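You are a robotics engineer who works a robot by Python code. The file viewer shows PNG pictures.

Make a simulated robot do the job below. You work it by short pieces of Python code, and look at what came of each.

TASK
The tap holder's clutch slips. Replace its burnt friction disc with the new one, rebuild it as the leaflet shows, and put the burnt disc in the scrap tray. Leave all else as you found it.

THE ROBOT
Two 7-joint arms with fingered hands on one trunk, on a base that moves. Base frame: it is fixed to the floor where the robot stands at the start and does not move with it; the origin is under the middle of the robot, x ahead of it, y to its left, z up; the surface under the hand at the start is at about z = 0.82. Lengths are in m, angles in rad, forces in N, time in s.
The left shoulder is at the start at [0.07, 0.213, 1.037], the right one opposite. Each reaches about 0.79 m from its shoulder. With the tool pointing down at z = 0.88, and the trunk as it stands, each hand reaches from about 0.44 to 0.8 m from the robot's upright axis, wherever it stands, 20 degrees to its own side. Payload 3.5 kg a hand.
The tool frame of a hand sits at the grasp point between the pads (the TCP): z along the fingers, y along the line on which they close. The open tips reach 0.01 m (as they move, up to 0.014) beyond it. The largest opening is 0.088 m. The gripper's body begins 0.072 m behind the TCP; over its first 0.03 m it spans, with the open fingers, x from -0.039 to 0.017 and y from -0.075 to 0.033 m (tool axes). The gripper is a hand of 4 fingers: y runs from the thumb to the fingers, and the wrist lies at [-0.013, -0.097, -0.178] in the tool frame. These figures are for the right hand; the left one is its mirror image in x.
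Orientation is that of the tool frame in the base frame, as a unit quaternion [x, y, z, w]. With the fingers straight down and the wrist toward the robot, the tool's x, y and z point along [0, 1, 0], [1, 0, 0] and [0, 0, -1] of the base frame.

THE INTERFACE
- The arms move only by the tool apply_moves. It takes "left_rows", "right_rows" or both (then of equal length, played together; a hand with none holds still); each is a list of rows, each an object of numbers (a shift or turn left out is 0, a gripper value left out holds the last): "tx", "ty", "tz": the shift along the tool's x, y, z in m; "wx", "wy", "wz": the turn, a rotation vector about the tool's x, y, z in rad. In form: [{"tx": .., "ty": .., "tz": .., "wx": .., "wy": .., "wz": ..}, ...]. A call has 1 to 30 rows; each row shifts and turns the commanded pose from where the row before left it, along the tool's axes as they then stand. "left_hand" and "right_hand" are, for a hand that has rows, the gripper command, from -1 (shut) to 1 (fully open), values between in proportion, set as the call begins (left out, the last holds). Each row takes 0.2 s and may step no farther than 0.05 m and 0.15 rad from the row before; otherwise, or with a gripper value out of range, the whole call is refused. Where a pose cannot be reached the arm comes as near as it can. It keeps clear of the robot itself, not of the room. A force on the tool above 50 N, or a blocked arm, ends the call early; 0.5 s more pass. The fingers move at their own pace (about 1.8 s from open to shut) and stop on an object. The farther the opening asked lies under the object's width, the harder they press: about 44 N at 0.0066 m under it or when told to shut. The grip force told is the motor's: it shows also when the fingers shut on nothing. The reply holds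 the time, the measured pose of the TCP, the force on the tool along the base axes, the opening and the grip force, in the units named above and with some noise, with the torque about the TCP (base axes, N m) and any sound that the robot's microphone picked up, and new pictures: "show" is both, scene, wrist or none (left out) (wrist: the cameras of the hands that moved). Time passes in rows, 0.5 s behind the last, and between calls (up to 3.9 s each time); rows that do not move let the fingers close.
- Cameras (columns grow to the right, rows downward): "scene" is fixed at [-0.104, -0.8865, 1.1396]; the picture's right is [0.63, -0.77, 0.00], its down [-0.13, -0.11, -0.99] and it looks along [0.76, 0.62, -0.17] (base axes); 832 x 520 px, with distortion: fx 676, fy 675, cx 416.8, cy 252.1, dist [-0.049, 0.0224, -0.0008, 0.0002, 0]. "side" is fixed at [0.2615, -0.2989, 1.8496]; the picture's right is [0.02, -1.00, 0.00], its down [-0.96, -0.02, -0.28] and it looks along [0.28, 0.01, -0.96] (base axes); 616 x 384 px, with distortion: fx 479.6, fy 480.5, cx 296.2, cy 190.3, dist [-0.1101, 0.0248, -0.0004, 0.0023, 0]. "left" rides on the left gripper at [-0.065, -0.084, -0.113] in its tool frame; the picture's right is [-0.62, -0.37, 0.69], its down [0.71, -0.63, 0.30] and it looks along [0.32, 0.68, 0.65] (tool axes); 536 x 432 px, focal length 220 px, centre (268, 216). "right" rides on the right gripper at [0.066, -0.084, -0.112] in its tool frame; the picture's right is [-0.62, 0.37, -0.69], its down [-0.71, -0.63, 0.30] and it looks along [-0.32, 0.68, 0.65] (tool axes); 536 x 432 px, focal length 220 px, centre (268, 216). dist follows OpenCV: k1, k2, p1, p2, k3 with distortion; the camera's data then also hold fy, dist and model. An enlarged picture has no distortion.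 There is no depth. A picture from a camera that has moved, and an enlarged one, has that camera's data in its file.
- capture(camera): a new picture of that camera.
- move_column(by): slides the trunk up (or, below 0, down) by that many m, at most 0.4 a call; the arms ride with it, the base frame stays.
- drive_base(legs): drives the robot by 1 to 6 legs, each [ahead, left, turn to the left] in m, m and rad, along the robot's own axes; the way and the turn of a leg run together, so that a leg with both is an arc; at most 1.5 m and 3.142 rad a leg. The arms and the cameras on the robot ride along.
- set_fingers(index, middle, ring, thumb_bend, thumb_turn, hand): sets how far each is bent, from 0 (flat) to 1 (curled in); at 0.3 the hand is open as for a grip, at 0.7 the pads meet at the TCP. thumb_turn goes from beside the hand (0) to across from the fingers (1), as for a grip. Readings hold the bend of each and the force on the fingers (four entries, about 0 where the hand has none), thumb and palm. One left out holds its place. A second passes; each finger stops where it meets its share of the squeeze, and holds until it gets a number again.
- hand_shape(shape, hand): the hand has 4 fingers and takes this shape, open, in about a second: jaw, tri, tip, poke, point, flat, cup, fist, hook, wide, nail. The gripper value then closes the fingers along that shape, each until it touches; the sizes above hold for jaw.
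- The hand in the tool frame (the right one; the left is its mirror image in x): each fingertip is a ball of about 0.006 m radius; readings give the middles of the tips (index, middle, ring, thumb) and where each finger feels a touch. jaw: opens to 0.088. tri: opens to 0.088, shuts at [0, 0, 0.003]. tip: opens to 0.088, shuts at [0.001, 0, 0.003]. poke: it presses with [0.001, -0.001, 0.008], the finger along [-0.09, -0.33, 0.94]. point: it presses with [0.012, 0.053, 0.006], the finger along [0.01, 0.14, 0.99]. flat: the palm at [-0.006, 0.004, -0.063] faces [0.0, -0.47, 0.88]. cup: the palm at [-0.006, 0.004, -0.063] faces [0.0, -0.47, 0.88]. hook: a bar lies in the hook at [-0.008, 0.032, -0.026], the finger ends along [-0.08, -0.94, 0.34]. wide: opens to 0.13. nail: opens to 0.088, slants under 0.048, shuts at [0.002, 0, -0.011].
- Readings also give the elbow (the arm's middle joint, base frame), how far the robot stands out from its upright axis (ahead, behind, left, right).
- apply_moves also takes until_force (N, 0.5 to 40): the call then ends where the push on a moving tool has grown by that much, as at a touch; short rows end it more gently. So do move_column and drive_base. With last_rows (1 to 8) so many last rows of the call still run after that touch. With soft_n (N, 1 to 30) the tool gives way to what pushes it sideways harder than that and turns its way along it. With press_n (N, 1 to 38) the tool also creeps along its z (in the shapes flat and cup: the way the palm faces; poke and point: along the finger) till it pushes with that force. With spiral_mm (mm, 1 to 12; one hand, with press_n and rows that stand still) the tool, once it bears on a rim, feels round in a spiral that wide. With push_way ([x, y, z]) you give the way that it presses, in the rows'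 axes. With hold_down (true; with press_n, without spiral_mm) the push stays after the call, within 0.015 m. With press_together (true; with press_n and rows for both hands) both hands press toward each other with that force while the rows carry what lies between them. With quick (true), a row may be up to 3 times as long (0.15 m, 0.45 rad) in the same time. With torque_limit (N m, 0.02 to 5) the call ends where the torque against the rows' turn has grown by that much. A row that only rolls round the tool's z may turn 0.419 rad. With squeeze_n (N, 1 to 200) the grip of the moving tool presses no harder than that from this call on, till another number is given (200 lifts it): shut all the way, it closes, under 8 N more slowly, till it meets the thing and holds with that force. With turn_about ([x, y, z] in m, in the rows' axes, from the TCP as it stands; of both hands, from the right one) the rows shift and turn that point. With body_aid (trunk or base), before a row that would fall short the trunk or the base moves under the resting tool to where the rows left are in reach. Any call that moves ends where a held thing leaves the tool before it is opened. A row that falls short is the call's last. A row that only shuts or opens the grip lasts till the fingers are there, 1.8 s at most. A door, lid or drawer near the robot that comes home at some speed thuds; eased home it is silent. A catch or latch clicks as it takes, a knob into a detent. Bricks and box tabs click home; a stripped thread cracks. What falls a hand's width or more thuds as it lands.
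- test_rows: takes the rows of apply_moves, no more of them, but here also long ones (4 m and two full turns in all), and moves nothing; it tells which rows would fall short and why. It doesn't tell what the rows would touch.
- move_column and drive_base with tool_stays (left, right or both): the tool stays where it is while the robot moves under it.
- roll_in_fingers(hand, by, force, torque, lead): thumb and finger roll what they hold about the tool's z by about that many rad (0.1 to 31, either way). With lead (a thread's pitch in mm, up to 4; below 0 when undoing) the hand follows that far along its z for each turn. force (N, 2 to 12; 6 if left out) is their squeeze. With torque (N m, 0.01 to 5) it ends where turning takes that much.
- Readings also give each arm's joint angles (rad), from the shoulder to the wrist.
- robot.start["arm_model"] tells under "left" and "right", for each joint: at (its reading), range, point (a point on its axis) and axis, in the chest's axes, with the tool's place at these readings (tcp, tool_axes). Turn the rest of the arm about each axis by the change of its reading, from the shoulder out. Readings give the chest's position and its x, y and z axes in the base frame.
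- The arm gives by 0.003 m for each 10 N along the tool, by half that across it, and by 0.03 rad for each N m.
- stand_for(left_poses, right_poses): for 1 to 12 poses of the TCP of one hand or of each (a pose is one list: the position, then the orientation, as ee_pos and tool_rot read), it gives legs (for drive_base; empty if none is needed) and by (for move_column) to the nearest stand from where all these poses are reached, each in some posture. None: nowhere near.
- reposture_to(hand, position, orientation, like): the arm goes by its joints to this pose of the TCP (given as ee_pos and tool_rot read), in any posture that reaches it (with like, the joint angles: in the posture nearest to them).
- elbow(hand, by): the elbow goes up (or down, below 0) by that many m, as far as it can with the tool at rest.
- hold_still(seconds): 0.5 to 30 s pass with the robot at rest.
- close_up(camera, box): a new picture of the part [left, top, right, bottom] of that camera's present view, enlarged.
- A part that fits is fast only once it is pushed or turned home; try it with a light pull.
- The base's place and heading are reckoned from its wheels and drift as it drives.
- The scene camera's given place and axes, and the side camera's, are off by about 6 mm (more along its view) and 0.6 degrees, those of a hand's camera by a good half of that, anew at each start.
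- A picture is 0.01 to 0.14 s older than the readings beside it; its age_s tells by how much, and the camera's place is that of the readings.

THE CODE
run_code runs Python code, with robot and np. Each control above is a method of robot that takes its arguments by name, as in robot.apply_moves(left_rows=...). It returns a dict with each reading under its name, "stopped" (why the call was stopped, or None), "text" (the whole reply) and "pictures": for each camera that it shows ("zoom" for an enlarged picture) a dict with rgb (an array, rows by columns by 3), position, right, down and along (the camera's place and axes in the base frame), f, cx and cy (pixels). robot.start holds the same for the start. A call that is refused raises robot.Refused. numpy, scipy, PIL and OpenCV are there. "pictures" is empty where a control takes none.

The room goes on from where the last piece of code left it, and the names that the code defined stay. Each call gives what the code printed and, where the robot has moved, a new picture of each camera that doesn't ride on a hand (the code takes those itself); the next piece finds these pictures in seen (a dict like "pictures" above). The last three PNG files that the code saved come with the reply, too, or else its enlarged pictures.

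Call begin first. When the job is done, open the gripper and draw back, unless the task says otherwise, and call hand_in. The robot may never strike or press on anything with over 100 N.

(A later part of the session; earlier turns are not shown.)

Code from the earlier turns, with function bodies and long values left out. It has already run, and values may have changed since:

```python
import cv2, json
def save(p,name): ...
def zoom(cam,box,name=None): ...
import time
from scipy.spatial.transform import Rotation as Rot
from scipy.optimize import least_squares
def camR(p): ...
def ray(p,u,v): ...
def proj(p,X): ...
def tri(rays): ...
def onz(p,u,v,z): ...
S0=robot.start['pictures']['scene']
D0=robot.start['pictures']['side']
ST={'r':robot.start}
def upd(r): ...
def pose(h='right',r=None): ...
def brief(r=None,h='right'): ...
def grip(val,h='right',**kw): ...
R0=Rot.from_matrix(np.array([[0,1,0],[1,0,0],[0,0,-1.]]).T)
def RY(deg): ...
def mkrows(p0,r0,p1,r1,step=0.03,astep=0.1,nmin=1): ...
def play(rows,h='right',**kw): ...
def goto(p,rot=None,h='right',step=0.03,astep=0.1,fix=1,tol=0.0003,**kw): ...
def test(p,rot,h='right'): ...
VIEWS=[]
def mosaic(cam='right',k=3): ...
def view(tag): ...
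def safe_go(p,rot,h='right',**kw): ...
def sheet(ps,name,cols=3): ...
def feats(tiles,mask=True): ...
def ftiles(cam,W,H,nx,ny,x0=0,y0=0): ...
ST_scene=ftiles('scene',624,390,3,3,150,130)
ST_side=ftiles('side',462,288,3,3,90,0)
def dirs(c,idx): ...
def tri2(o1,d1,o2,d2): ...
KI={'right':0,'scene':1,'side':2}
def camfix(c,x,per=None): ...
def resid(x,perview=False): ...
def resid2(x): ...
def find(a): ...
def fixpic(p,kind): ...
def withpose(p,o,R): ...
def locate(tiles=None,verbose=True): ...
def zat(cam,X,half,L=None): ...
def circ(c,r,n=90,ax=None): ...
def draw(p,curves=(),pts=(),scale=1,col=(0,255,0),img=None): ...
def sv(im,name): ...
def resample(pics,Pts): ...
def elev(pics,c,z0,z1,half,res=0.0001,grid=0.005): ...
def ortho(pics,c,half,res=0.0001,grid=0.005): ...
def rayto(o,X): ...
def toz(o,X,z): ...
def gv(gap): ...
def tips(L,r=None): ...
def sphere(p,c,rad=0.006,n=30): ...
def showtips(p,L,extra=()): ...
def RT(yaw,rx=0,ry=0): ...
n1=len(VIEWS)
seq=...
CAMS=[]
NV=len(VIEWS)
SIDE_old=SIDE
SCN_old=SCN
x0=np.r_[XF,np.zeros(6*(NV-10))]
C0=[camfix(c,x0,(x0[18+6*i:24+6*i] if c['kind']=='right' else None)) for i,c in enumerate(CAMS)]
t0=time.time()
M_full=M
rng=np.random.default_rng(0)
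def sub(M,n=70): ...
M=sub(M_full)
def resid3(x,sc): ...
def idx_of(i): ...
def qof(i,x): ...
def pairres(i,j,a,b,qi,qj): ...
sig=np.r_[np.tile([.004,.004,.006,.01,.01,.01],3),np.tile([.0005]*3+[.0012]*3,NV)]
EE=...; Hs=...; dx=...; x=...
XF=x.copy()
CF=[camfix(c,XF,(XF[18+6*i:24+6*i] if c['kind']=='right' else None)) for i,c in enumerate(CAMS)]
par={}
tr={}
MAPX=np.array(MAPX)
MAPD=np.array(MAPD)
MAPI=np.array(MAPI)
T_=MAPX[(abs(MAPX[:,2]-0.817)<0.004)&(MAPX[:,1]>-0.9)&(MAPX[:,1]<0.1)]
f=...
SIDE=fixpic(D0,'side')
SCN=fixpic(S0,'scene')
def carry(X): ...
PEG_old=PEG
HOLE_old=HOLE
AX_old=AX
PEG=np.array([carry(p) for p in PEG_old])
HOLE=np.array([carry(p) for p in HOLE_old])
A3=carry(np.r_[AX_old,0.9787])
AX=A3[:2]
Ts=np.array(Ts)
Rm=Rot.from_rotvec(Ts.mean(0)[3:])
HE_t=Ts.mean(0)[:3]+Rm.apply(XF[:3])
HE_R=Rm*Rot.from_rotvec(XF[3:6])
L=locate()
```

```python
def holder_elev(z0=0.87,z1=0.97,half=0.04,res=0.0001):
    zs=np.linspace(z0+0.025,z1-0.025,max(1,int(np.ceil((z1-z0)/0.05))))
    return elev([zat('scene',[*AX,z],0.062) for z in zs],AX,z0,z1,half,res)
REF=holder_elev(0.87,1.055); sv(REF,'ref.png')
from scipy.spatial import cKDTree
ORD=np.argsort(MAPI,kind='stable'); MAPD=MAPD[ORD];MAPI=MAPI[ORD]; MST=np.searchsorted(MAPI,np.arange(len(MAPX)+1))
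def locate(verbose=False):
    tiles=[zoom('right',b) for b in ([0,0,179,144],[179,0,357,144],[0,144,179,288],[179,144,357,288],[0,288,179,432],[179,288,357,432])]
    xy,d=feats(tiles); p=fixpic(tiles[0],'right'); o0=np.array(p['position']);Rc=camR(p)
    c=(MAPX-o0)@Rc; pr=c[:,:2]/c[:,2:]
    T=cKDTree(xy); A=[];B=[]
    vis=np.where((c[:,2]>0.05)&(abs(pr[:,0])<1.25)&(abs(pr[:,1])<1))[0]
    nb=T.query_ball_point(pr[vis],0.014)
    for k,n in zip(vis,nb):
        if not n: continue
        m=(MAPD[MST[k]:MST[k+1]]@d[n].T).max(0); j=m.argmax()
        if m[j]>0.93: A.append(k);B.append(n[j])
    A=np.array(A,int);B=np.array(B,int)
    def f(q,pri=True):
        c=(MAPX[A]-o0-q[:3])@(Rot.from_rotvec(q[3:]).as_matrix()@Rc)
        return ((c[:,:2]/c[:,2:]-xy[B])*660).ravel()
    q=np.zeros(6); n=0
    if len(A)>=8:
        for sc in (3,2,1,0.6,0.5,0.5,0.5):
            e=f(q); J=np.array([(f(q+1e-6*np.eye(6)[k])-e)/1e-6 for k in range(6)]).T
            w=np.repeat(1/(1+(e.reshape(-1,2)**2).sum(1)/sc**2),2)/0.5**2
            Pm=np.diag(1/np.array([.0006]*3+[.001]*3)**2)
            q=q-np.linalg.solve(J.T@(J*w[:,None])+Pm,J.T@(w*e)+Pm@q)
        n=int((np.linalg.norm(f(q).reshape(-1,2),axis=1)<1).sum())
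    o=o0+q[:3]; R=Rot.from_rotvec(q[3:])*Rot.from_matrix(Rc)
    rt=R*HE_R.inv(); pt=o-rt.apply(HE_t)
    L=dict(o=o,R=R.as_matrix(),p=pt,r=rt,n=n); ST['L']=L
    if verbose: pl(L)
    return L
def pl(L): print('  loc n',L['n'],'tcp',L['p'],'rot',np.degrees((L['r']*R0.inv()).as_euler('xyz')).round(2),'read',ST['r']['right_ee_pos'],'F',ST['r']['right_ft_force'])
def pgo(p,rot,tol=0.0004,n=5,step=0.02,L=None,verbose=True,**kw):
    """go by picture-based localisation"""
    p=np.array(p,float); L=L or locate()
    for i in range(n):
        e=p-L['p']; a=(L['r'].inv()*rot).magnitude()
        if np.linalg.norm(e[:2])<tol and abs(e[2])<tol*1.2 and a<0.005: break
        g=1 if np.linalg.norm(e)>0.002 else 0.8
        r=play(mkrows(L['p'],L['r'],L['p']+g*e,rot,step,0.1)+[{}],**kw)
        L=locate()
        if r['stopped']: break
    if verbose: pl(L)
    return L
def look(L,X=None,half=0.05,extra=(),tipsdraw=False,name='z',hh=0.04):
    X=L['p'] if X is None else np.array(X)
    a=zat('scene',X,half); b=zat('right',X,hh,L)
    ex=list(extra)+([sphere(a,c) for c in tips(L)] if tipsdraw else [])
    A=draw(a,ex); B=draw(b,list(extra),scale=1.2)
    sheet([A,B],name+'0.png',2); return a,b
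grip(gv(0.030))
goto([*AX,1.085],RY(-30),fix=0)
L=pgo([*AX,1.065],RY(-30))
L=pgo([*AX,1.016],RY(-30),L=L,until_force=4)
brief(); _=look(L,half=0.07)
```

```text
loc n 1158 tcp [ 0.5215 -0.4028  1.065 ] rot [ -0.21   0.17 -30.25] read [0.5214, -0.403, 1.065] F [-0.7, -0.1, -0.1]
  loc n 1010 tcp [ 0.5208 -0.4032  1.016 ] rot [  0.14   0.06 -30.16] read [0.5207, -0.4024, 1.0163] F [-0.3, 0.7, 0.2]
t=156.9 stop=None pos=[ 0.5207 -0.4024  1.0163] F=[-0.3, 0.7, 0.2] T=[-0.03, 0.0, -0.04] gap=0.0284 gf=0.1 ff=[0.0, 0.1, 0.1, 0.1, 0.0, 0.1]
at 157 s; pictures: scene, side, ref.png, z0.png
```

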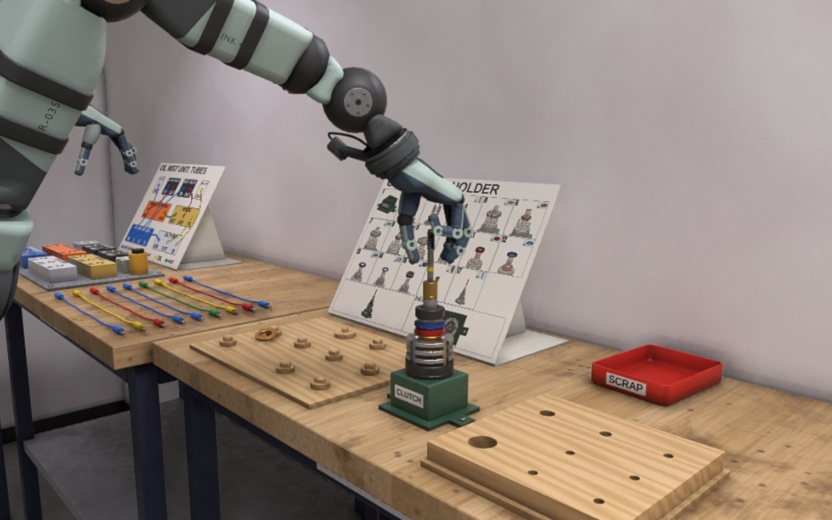

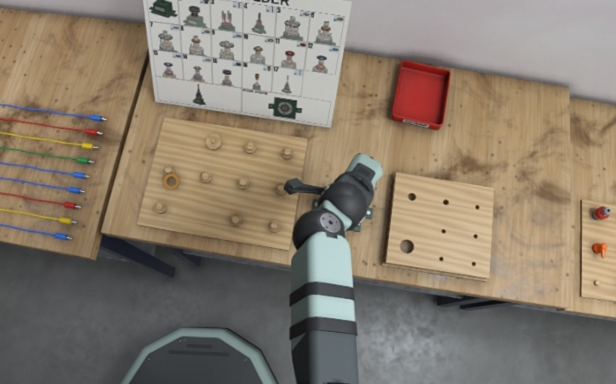

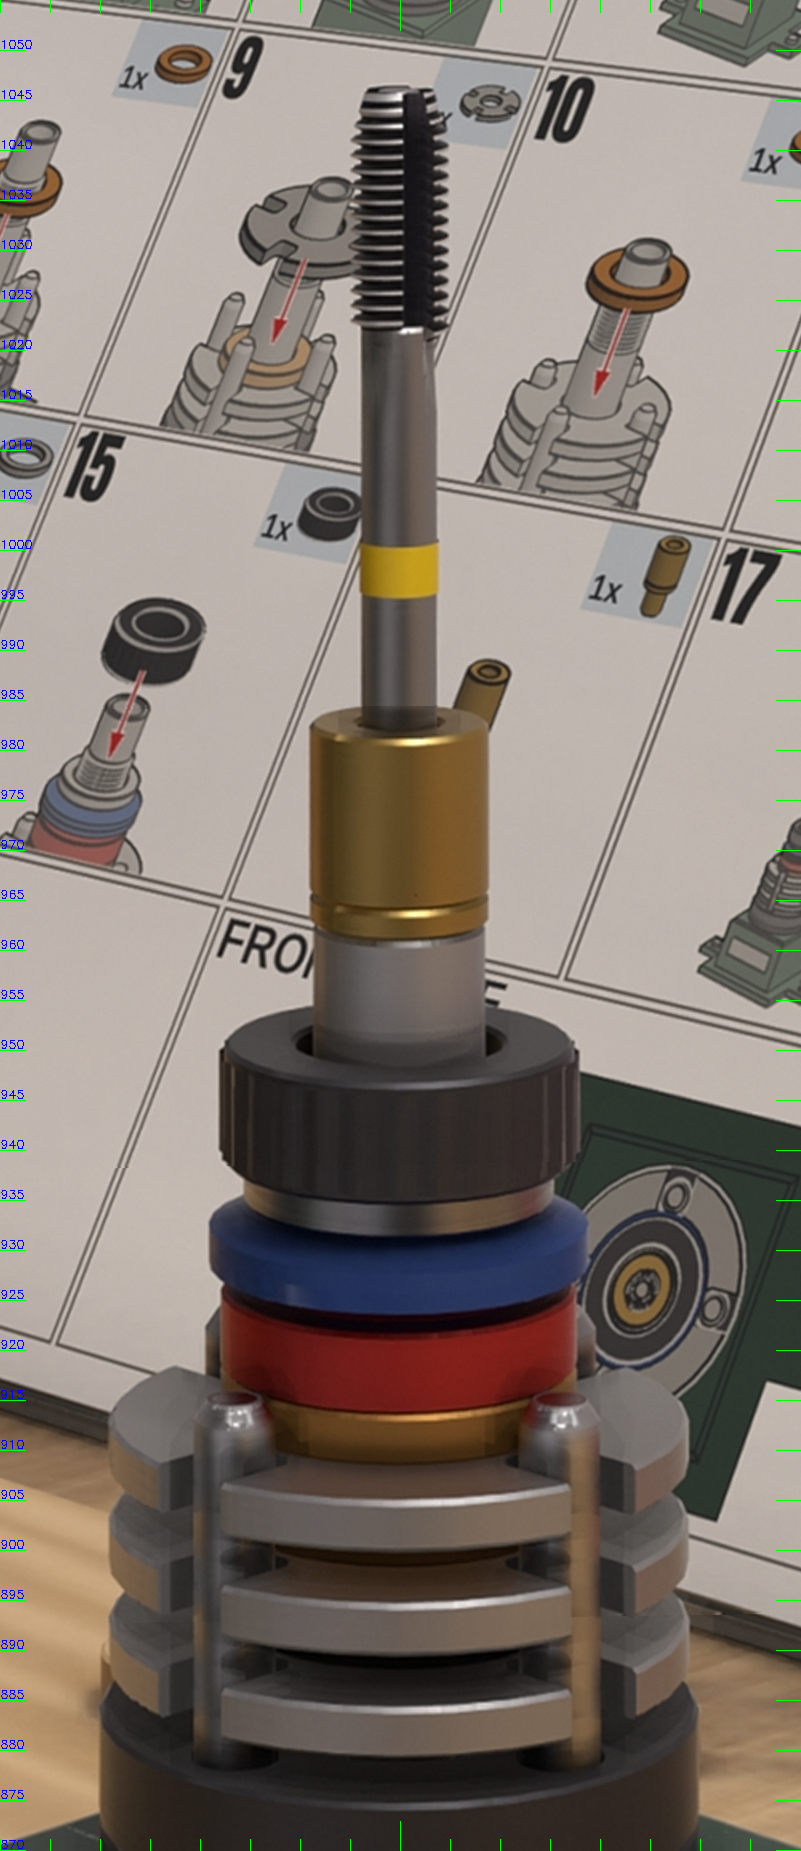

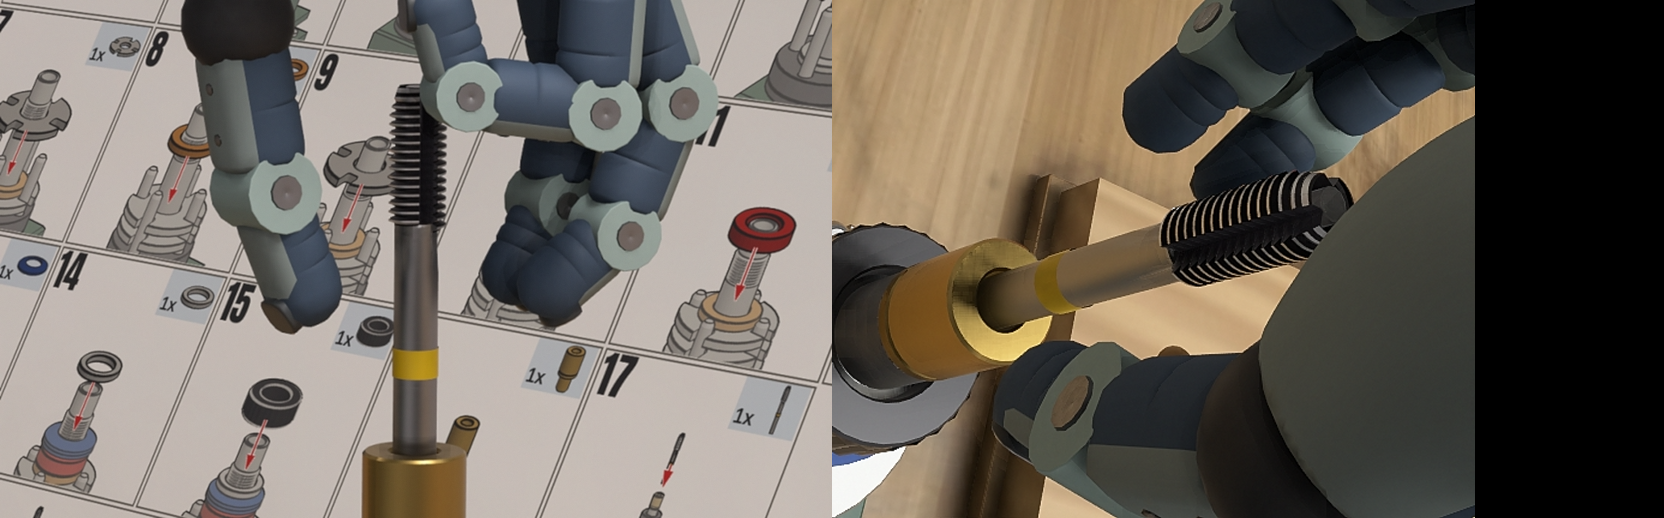

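```python
Q=RY(-30)
L=pgo(np.r_[AX,1.016]+Q.apply([0.0003,-0.0016,0]),Q,L=L)
r=grip(-1,squeeze_n=7); r=upd(robot.hold_still(seconds=1.5)); print(r['text'][r['text'].find('right_ee_pos'):])
L=locate(True); _=look(L,half=0.07)
```

```text
loc n 941 tcp [ 0.5199 -0.4019  1.0158] rot [ -0.01   0.01 -29.99] read [0.5198, -0.4015, 1.0168] F [-0.6, -0.1, 0.3]
right_ee_pos: [0.5195, -0.4014, 1.0165]
right_tool_rot: [0.866, 0.5, -0.001, 0.0]
right_ft_force: [-1.0, 0.6, 0.7]
right_mean force: [-1.33, 0.48, -0.07]
right_ft_torque: [0.01, 0.07, 0.0]
right_finger_gap: 0.0001
right_gripper_force: 5.2
right_shape: tri
right_bend: [0.71, 0.71, 1.0, 0.7, 1.0]
right_finger forces: [4.0, 4.0, 0.0, 0.1, 3.9, 0.0]
right_fingertips: [[0.007, 0.0013, 0.0026], [-0.0084, 0.0047, 0.0025], [-0.0205, -0.0049, -0.0538], [0.0002, -0.0039, 0.0023]]
right_touch: [[0.0031, 0.0041, -0.0006], [-0.0043, 0.0049, 0.0019], -, [-0.0001, -0.0004, 0.0025]]
right_joint angles: [2.906, 0.442, 0.026, 1.733, 0.653, -0.353, -0.192]
right_elbow: [0.1597, -0.3383, 1.2899]
trunk travel left (down, up): [-0.6, 0.24]
robot x, y, heading: [0.0031, -0.0023, 0.002]
stands out: [0.555, 0.265, 0.484, 0.448]
chest position: [0.0021, 0.0011, 1.0381]
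chest axes: [[1.0, 0.0, -0.0023], [0.0, 1.0, 0.0], [0.0023, 0.0, 1.0]]
  loc n 932 tcp [ 0.5196 -0.4018  1.0155] rot [ -0.06   0.05 -29.99] read [0.5195, -0.4014, 1.0165] F [-1.0, 0.6, 0.7]
at 161 s; pictures: scene, side, z0.png
```

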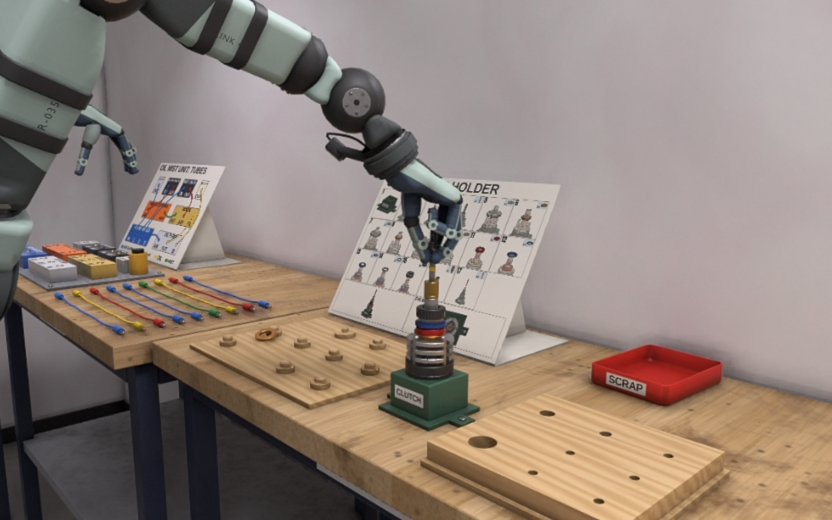

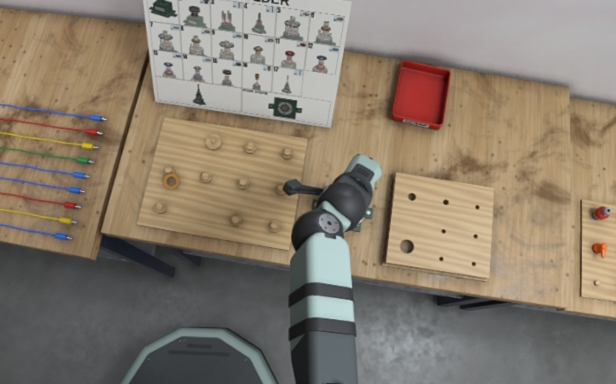

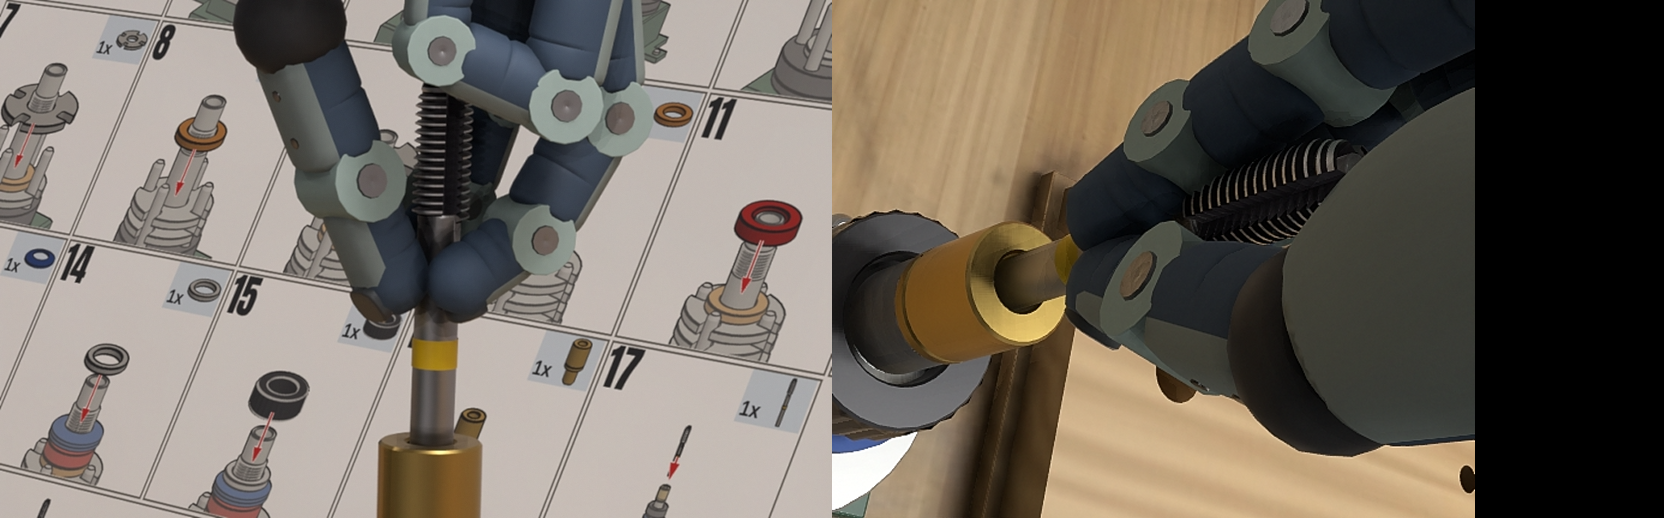

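```python
grip(gv(0.032)); brief()
L=pgo([*AX,1.075],RY(-30),tol=0.002)
E=holder_elev(0.87,1.055); sheet([cv2.resize(REF,None,fx=.55,fy=.55),cv2.resize(E,None,fx=.55,fy=.55)],'z0.png',2)
upd(robot.hand_shape(shape='tip',hand='right')); grip(gv(0.03)); print(ST['r']['right_fingertips'])
sv(zat('scene',L['p']+[0,0,0.02],0.08)['rgb'],'z1.png')
```

```text
t=162.3 stop=None pos=[ 0.5198 -0.4015  1.0168] F=[0.0, -0.1, 0.1] T=[0.01, -0.03, -0.09] gap=0.0321 gf=0.0 ff=[0.1, 0.0, 0.0, 0.0, 0.0, 0.0]
  loc n 1221 tcp [ 0.521  -0.4015  1.0755] rot [ -0.01   0.03 -29.98] read [0.5219, -0.4011, 1.0753] F [0.5, 0.6, 0.2]
[[0.0002, 0.0197, 0.003], [-0.0073, -0.0035, -0.0392], [-0.021, -0.0061, -0.0456], [0.0003, -0.0208, 0.0027]]
at 166 s; pictures: scene, side, z0.png, z1.png
```

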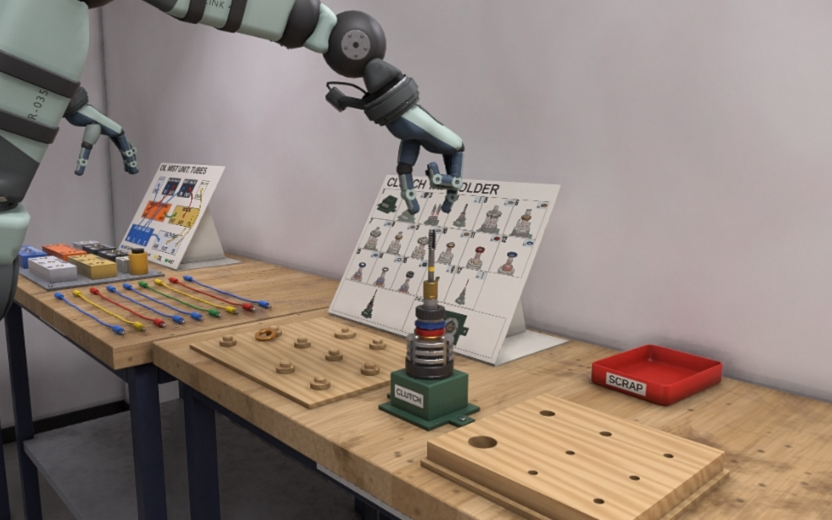

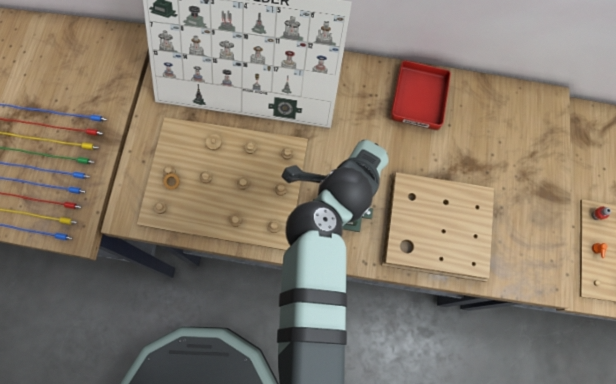

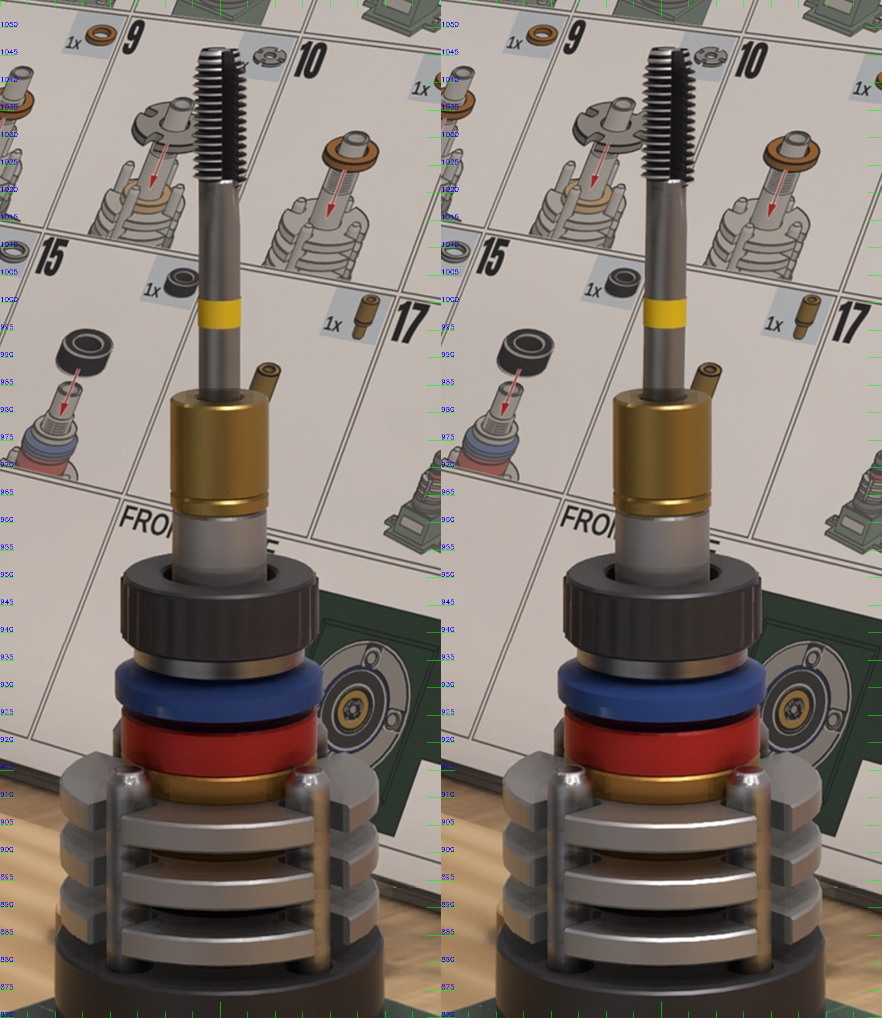

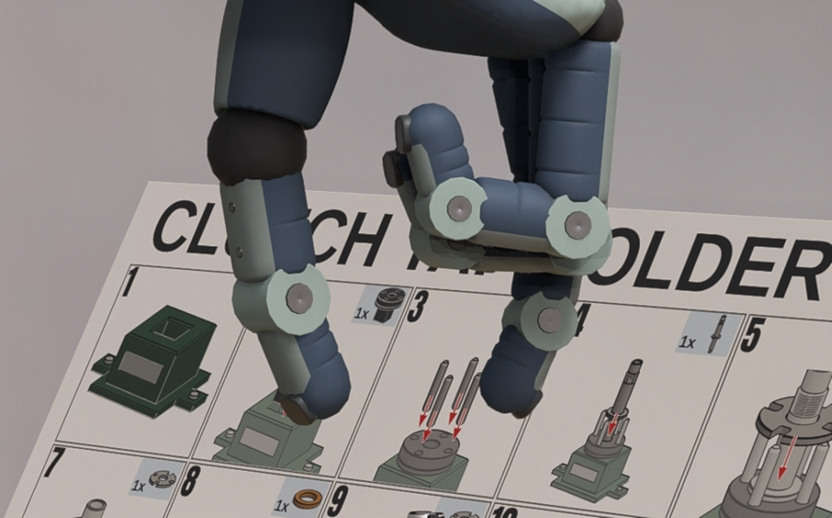

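```python
d=np.r_[AX-SCN['position'][:2],0];d/=np.linalg.norm(d);RTS=np.cross(d,[0,0,1]); DS=d
tapc=np.r_[AX,1.030]+0.0011*RTS
L=pgo([*tapc[:2],1.034],Q,until_force=3)
a,b=look(L,half=0.05,extra=[circ([*tapc[:2],z],0.0048,30) for z in (1.0225,1.044)]+[circ([*AX,0.9825],0.009,40)],hh=0.03)
```

```text
loc n 1093 tcp [ 0.5212 -0.4039  1.0338] rot [ -0.01   0.   -29.99] read [0.5217, -0.4043, 1.0349] F [0.3, 0.2, -0.1]
at 171 s; pictures: scene, side, z0.png
```

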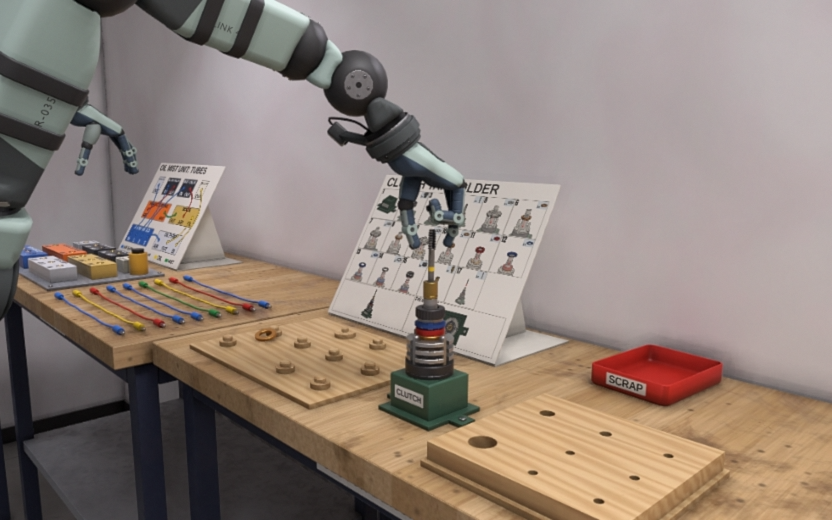

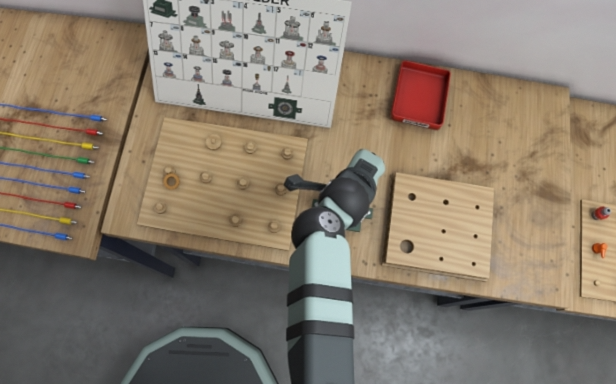

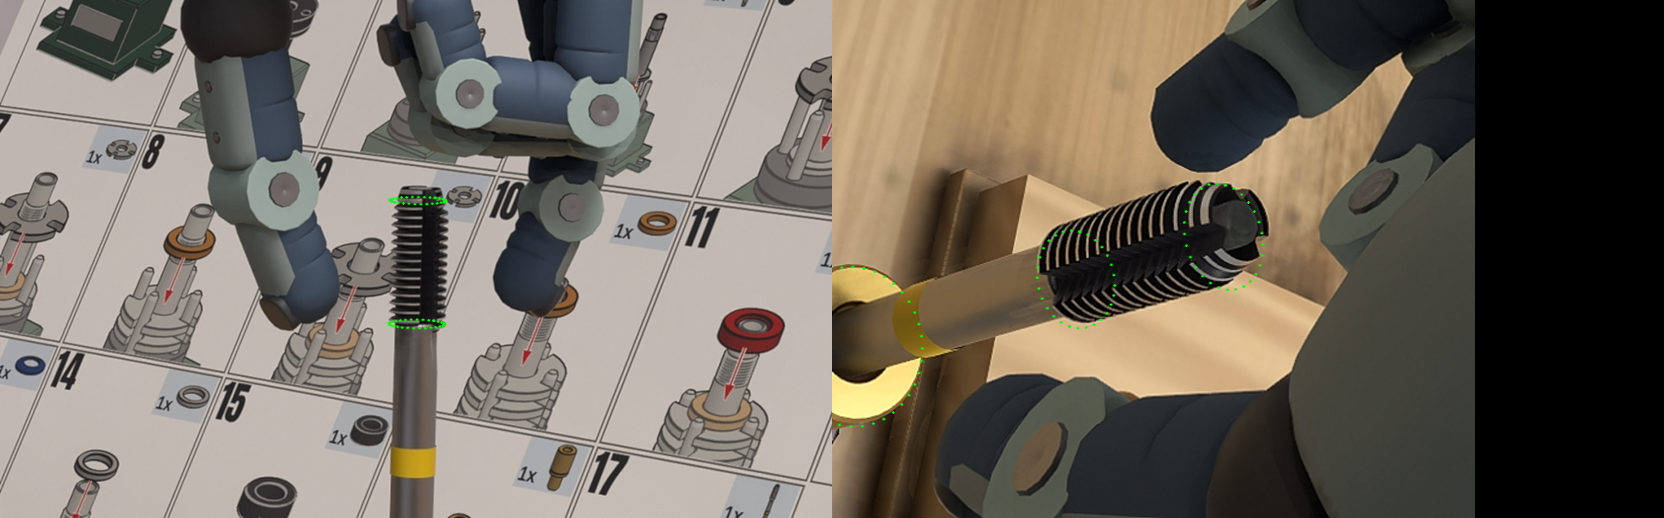

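```python
def rep(r=None):
    r=r or ST['r']
    print(f"  stop={r['stopped']} pos={np.array(r['right_ee_pos'])} F={r.get('right_mean force',r['right_ft_force'])} T={r['right_ft_torque']} gap={r['right_finger_gap']} gf={r['right_gripper_force']} ff={r['right_finger forces']}")
    print('   tips',r['right_fingertips'],'touch',r.get('right_touch'), [l for l in r['text'].split('\n') if 'sound' in l or 'heard' in l])
r=grip(-1,squeeze_n=8); r=upd(robot.hold_still(seconds=1.5)); rep()
r=play([dict(tz=-0.002)]*3+[{}]*3); rep()
L=locate(True); _=look(L,L['p']-[0,0,0.02],half=0.075)
```

```text
stop=None pos=[ 0.5217 -0.4046  1.0346] F=[-0.14, -0.37, 0.07] T=[0.0, 0.0, 0.02] gap=0.005 gf=8.0 ff=[7.7, 0.0, 0.0, 0.0, 7.5, 0.0]
   tips [[0.0007, 0.0078, 0.0039], [-0.0074, -0.0019, -0.0494], [-0.0205, -0.0043, -0.0545], [-0.0002, -0.0083, 0.0019]] touch [[0.0009, 0.0043, 0.0029], None, None, [-0.0001, -0.0051, 0.002]] []
  stop=None pos=[ 0.5211 -0.4026  1.04  ] F=[-0.22, -0.28, -3.09] T=[0.0, -0.03, 0.0] gap=0.0052 gf=8.1 ff=[5.2, 0.0, 0.0, 0.0, 5.6, 0.1]
   tips [[0.0025, 0.0047, 0.0034], [-0.0074, -0.0019, -0.0494], [-0.0205, -0.0043, -0.0545], [0.0003, -0.0084, 0.0011]] touch [[0.0013, 0.0044, 0.0029], None, None, [0.0003, -0.005, 0.0019]] []
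  loc n 1076 tcp [ 0.5225 -0.4032  1.0397] rot [  0.    -0.03 -30.  ] read [0.5211, -0.4026, 1.04] F [-0.1, -0.2, -2.9]
at 175 s; pictures: scene, side, z0.png
```

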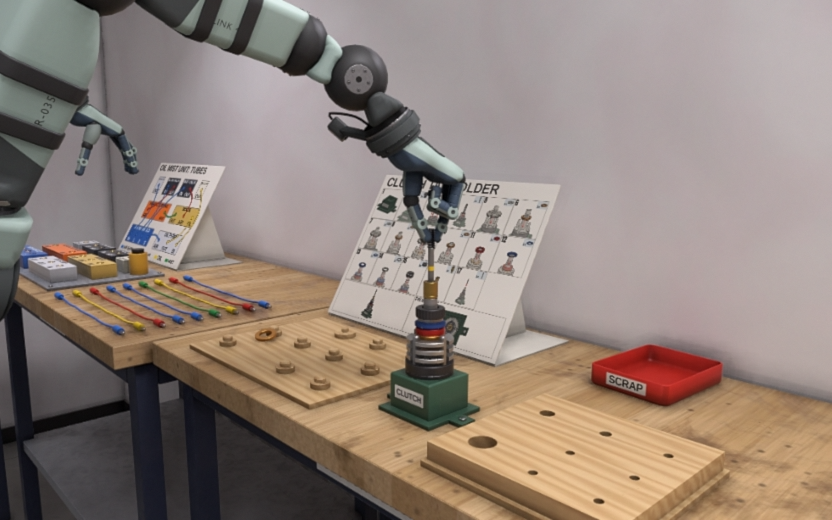

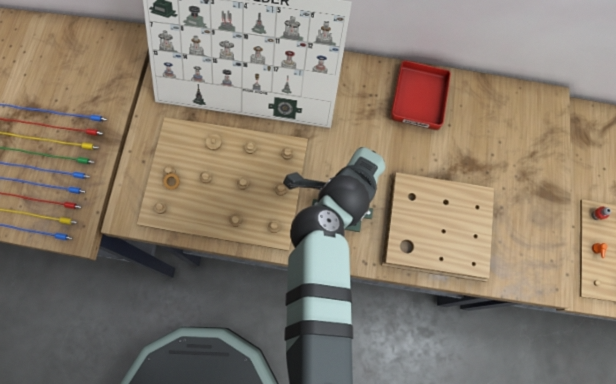

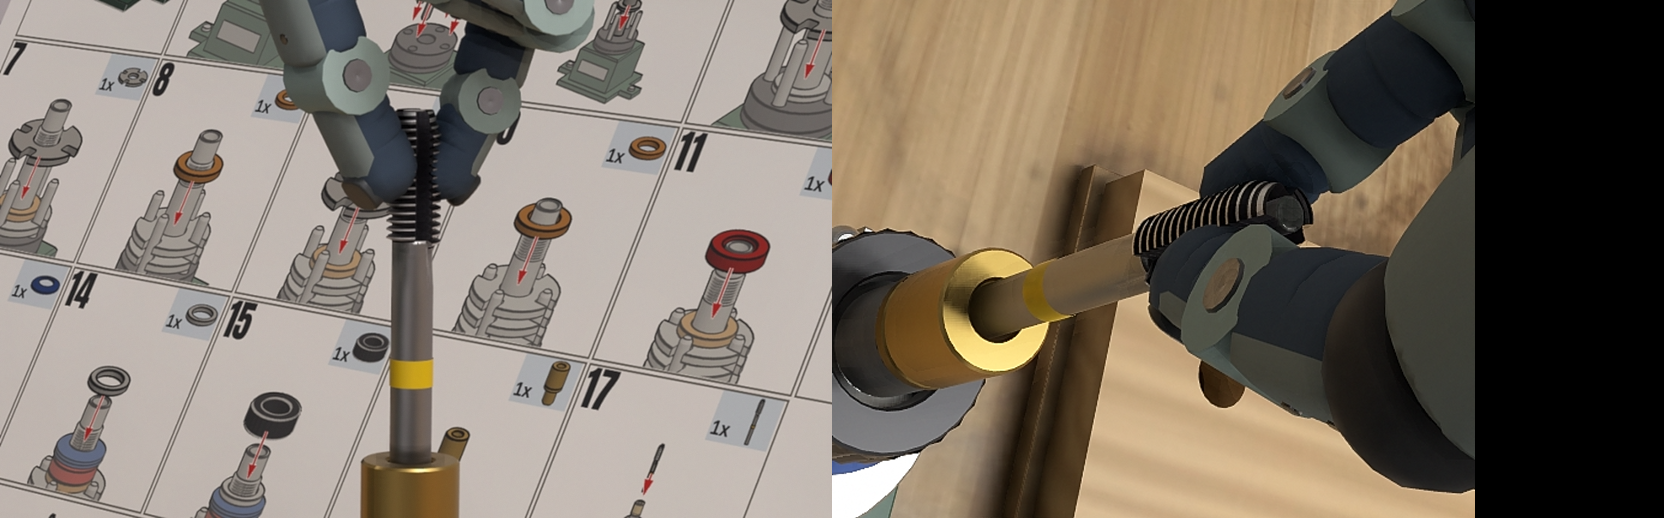

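```python
def cmp(z0=0.87,z1=1.055,f=.55,name='z0.png'):
    E=holder_elev(z0,z1); Rf=REF[int(round((1.055-z1)/0.0001)):][:E.shape[0]]
    sheet([cv2.resize(Rf,None,fx=f,fy=f),cv2.resize(E,None,fx=f,fy=f)],name,2)
r=upd(robot.hold_still(seconds=1.5)); rep(); cmp()
```

```text
stop=None pos=[ 0.5208 -0.4026  1.0399] F=[-0.54, -0.37, -2.73] T=[0.0, 0.02, 0.03] gap=0.0052 gf=8.1 ff=[5.4, 0.1, 0.0, 0.0, 5.6, 0.0]
   tips [[0.0025, 0.0047, 0.0034], [-0.0074, -0.0019, -0.0494], [-0.0205, -0.0043, -0.0545], [0.0003, -0.0084, 0.0011]] touch [[0.0013, 0.0038, 0.0024], None, None, [0.0009, -0.0053, 0.0018]] []
at 177 s; pictures: scene, side, z0.png
```

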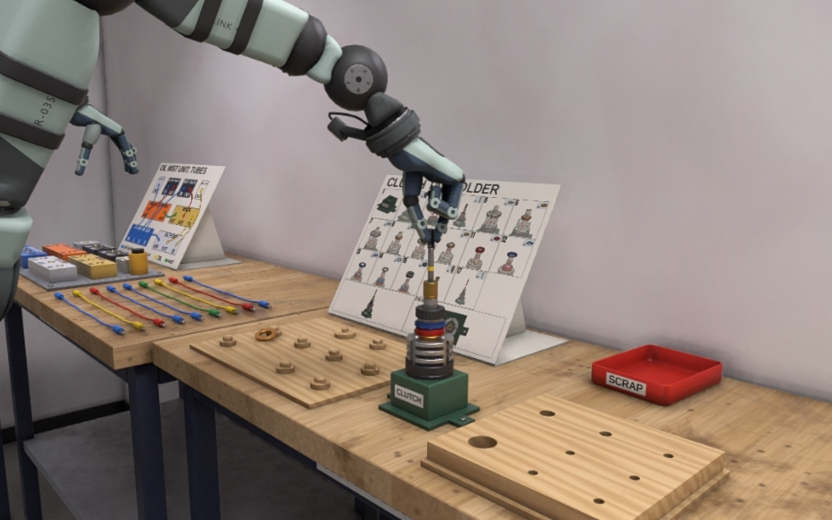

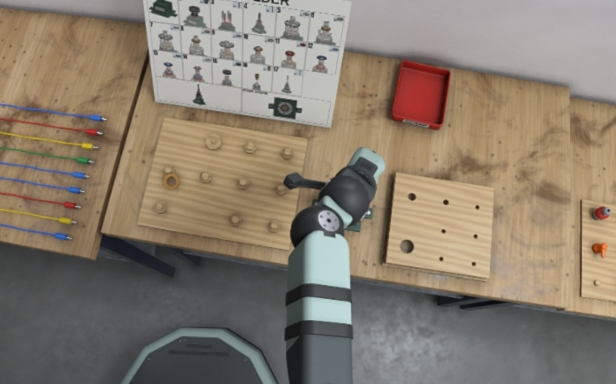

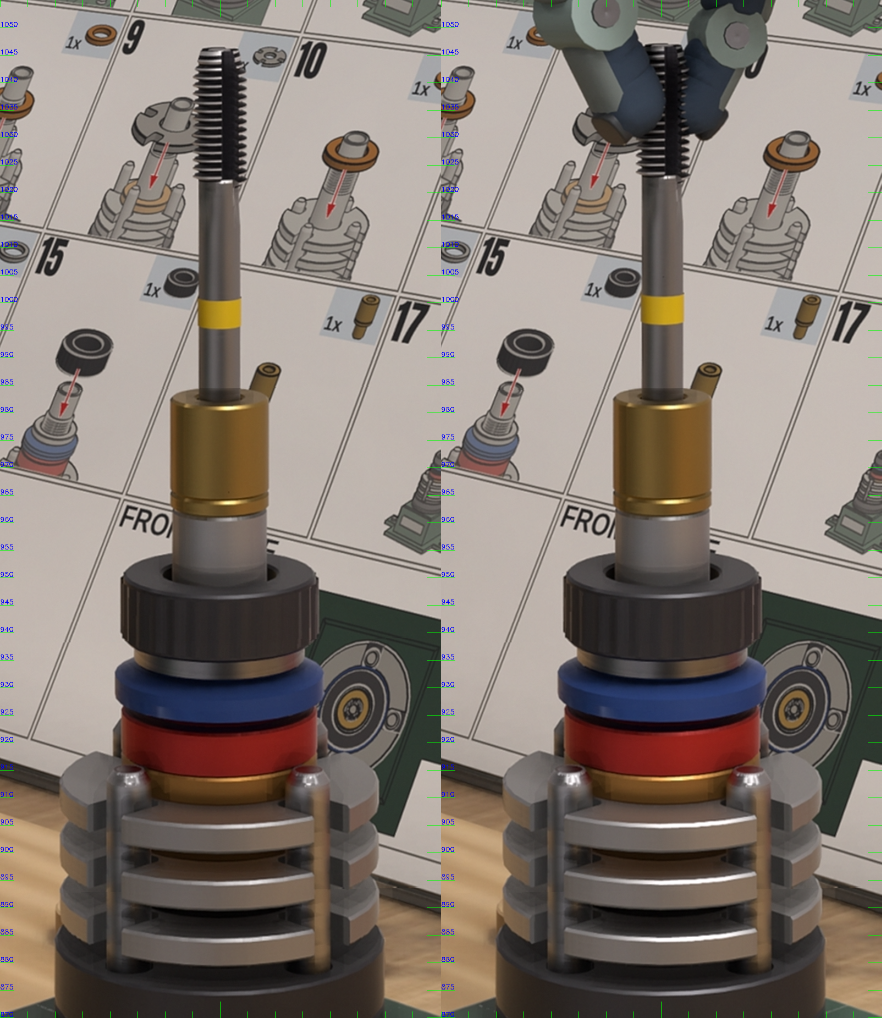

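```python
grip(gv(0.024))
L=pgo(np.r_[AX,1.033]+Q.apply([-0.0004,0.0003,0]),Q,until_force=3)
r=grip(-1,squeeze_n=16); r=upd(robot.hold_still(seconds=1.0)); rep()
for i in range(3):
    r=play([dict(tz=-0.001)]*2+[{}]*3); rep()
cmp()
```

```text
loc n 1038 tcp [ 0.5209 -0.4033  1.0329] rot [ -0.02   0.01 -29.99] read [0.5208, -0.4036, 1.0336] F [-0.3, -0.7, -0.6]
  stop=None pos=[ 0.5206 -0.404   1.032 ] F=[-0.37, -0.59, 0.31] T=[-0.01, 0.01, -0.02] gap=0.0054 gf=7.3 ff=[6.2, 0.1, 0.0, 0.0, 6.1, 0.1]
   tips [[0.0014, 0.0083, 0.0034], [-0.0066, -0.0021, -0.0487], [-0.0204, -0.004, -0.0552], [-0.0007, -0.0097, 0.0022]] touch [[0.0004, 0.0056, 0.0026], None, None, [0.0005, -0.0042, 0.0015]] []
  stop=None pos=[ 0.5217 -0.4042  1.0327] F=[-0.56, -0.22, -1.68] T=[0.02, 0.02, -0.06] gap=0.0062 gf=16.0 ff=[10.7, 0.0, 0.0, 0.0, 10.7, 0.1]
   tips [[0.0033, 0.0077, 0.0029], [-0.0066, -0.0021, -0.0487], [-0.0204, -0.004, -0.0552], [0.0011, -0.0073, 0.0028]] touch [[0.0032, 0.005, 0.0027], None, None, [0.0016, -0.0048, 0.0016]] []
  stop=None pos=[ 0.5223 -0.4056  1.0339] F=[-0.31, -0.03, -5.55] T=[-0.03, -0.02, -0.01] gap=0.0056 gf=15.9 ff=[12.5, 0.0, 0.0, 0.1, 13.0, 0.1]
   tips [[0.0002, 0.0068, 0.0032], [-0.0066, -0.0019, -0.05], [-0.0204, -0.004, -0.0552], [-0.0004, -0.0073, 0.0019]] touch [[0.0023, 0.0042, 0.0034], None, None, [0.0015, -0.0039, 0.0017]] []
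  stop=None pos=[ 0.5219 -0.4036  1.0362] F=[0.28, 0.38, -8.66] T=[-0.03, 0.0, 0.0] gap=0.0056 gf=15.7 ff=[12.2, 0.1, 0.0, 0.1, 12.4, 0.0]
   tips [[0.0002, 0.0068, 0.0032], [-0.0066, -0.0019, -0.05], [-0.0204, -0.004, -0.0552], [-0.0004, -0.0073, 0.0019]] touch [[0.0019, 0.0043, 0.0031], None, None, [0.0006, -0.0039, 0.0025]] []
at 187 s; pictures: scene, side, z0.png
```

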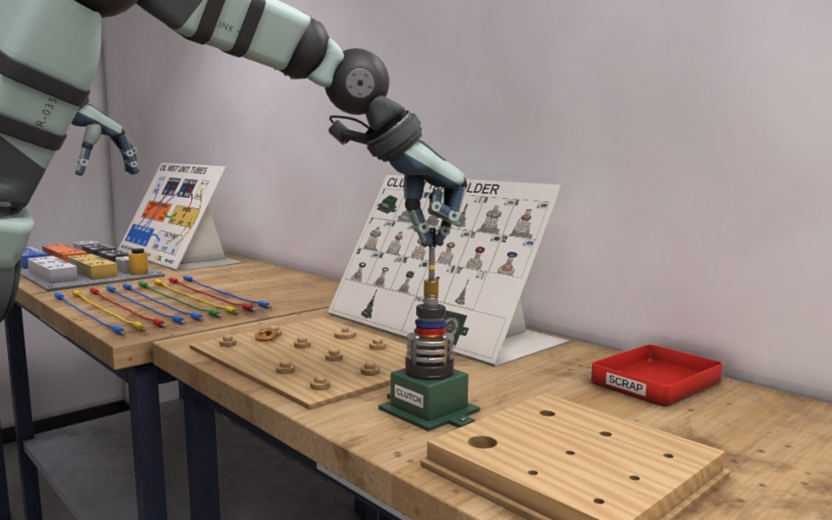

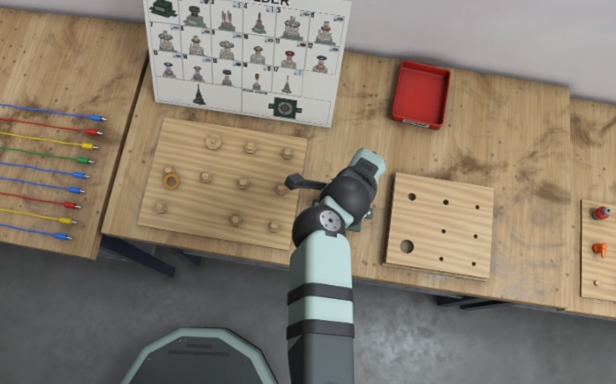

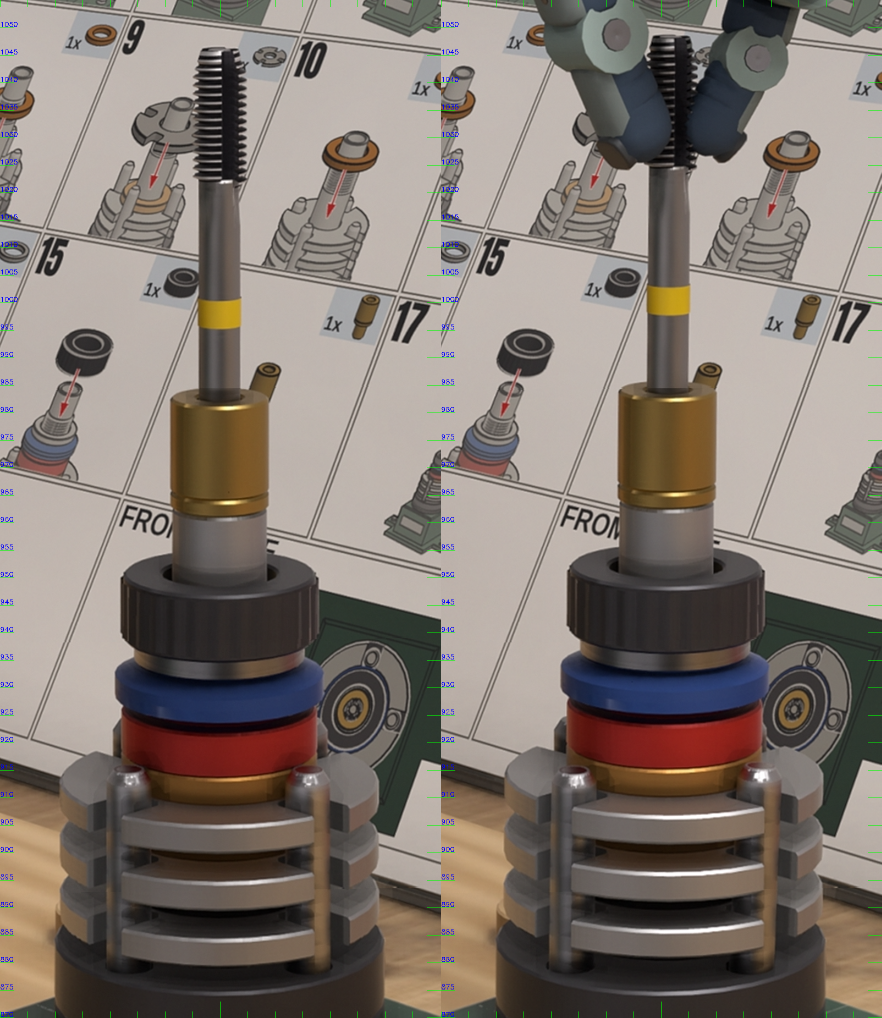

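```python
r=play([dict(tz=-0.0005)]*3+[{}]*5); rep()
cmp()
```

```text
stop=None pos=[ 0.5221 -0.4061  1.0385] F=[-0.07, -0.15, -7.8] T=[-0.01, -0.02, -0.04] gap=0.0056 gf=16.1 ff=[12.1, 0.0, 0.1, 0.1, 12.4, 0.0]
   tips [[0.0002, 0.0068, 0.0032], [-0.0066, -0.0019, -0.05], [-0.0204, -0.004, -0.0552], [-0.0004, -0.0073, 0.0019]] touch [[0.0022, 0.0035, 0.0032], None, None, [0.0013, -0.0038, 0.0012]] []
at 188 s; pictures: scene, side, z0.png
```

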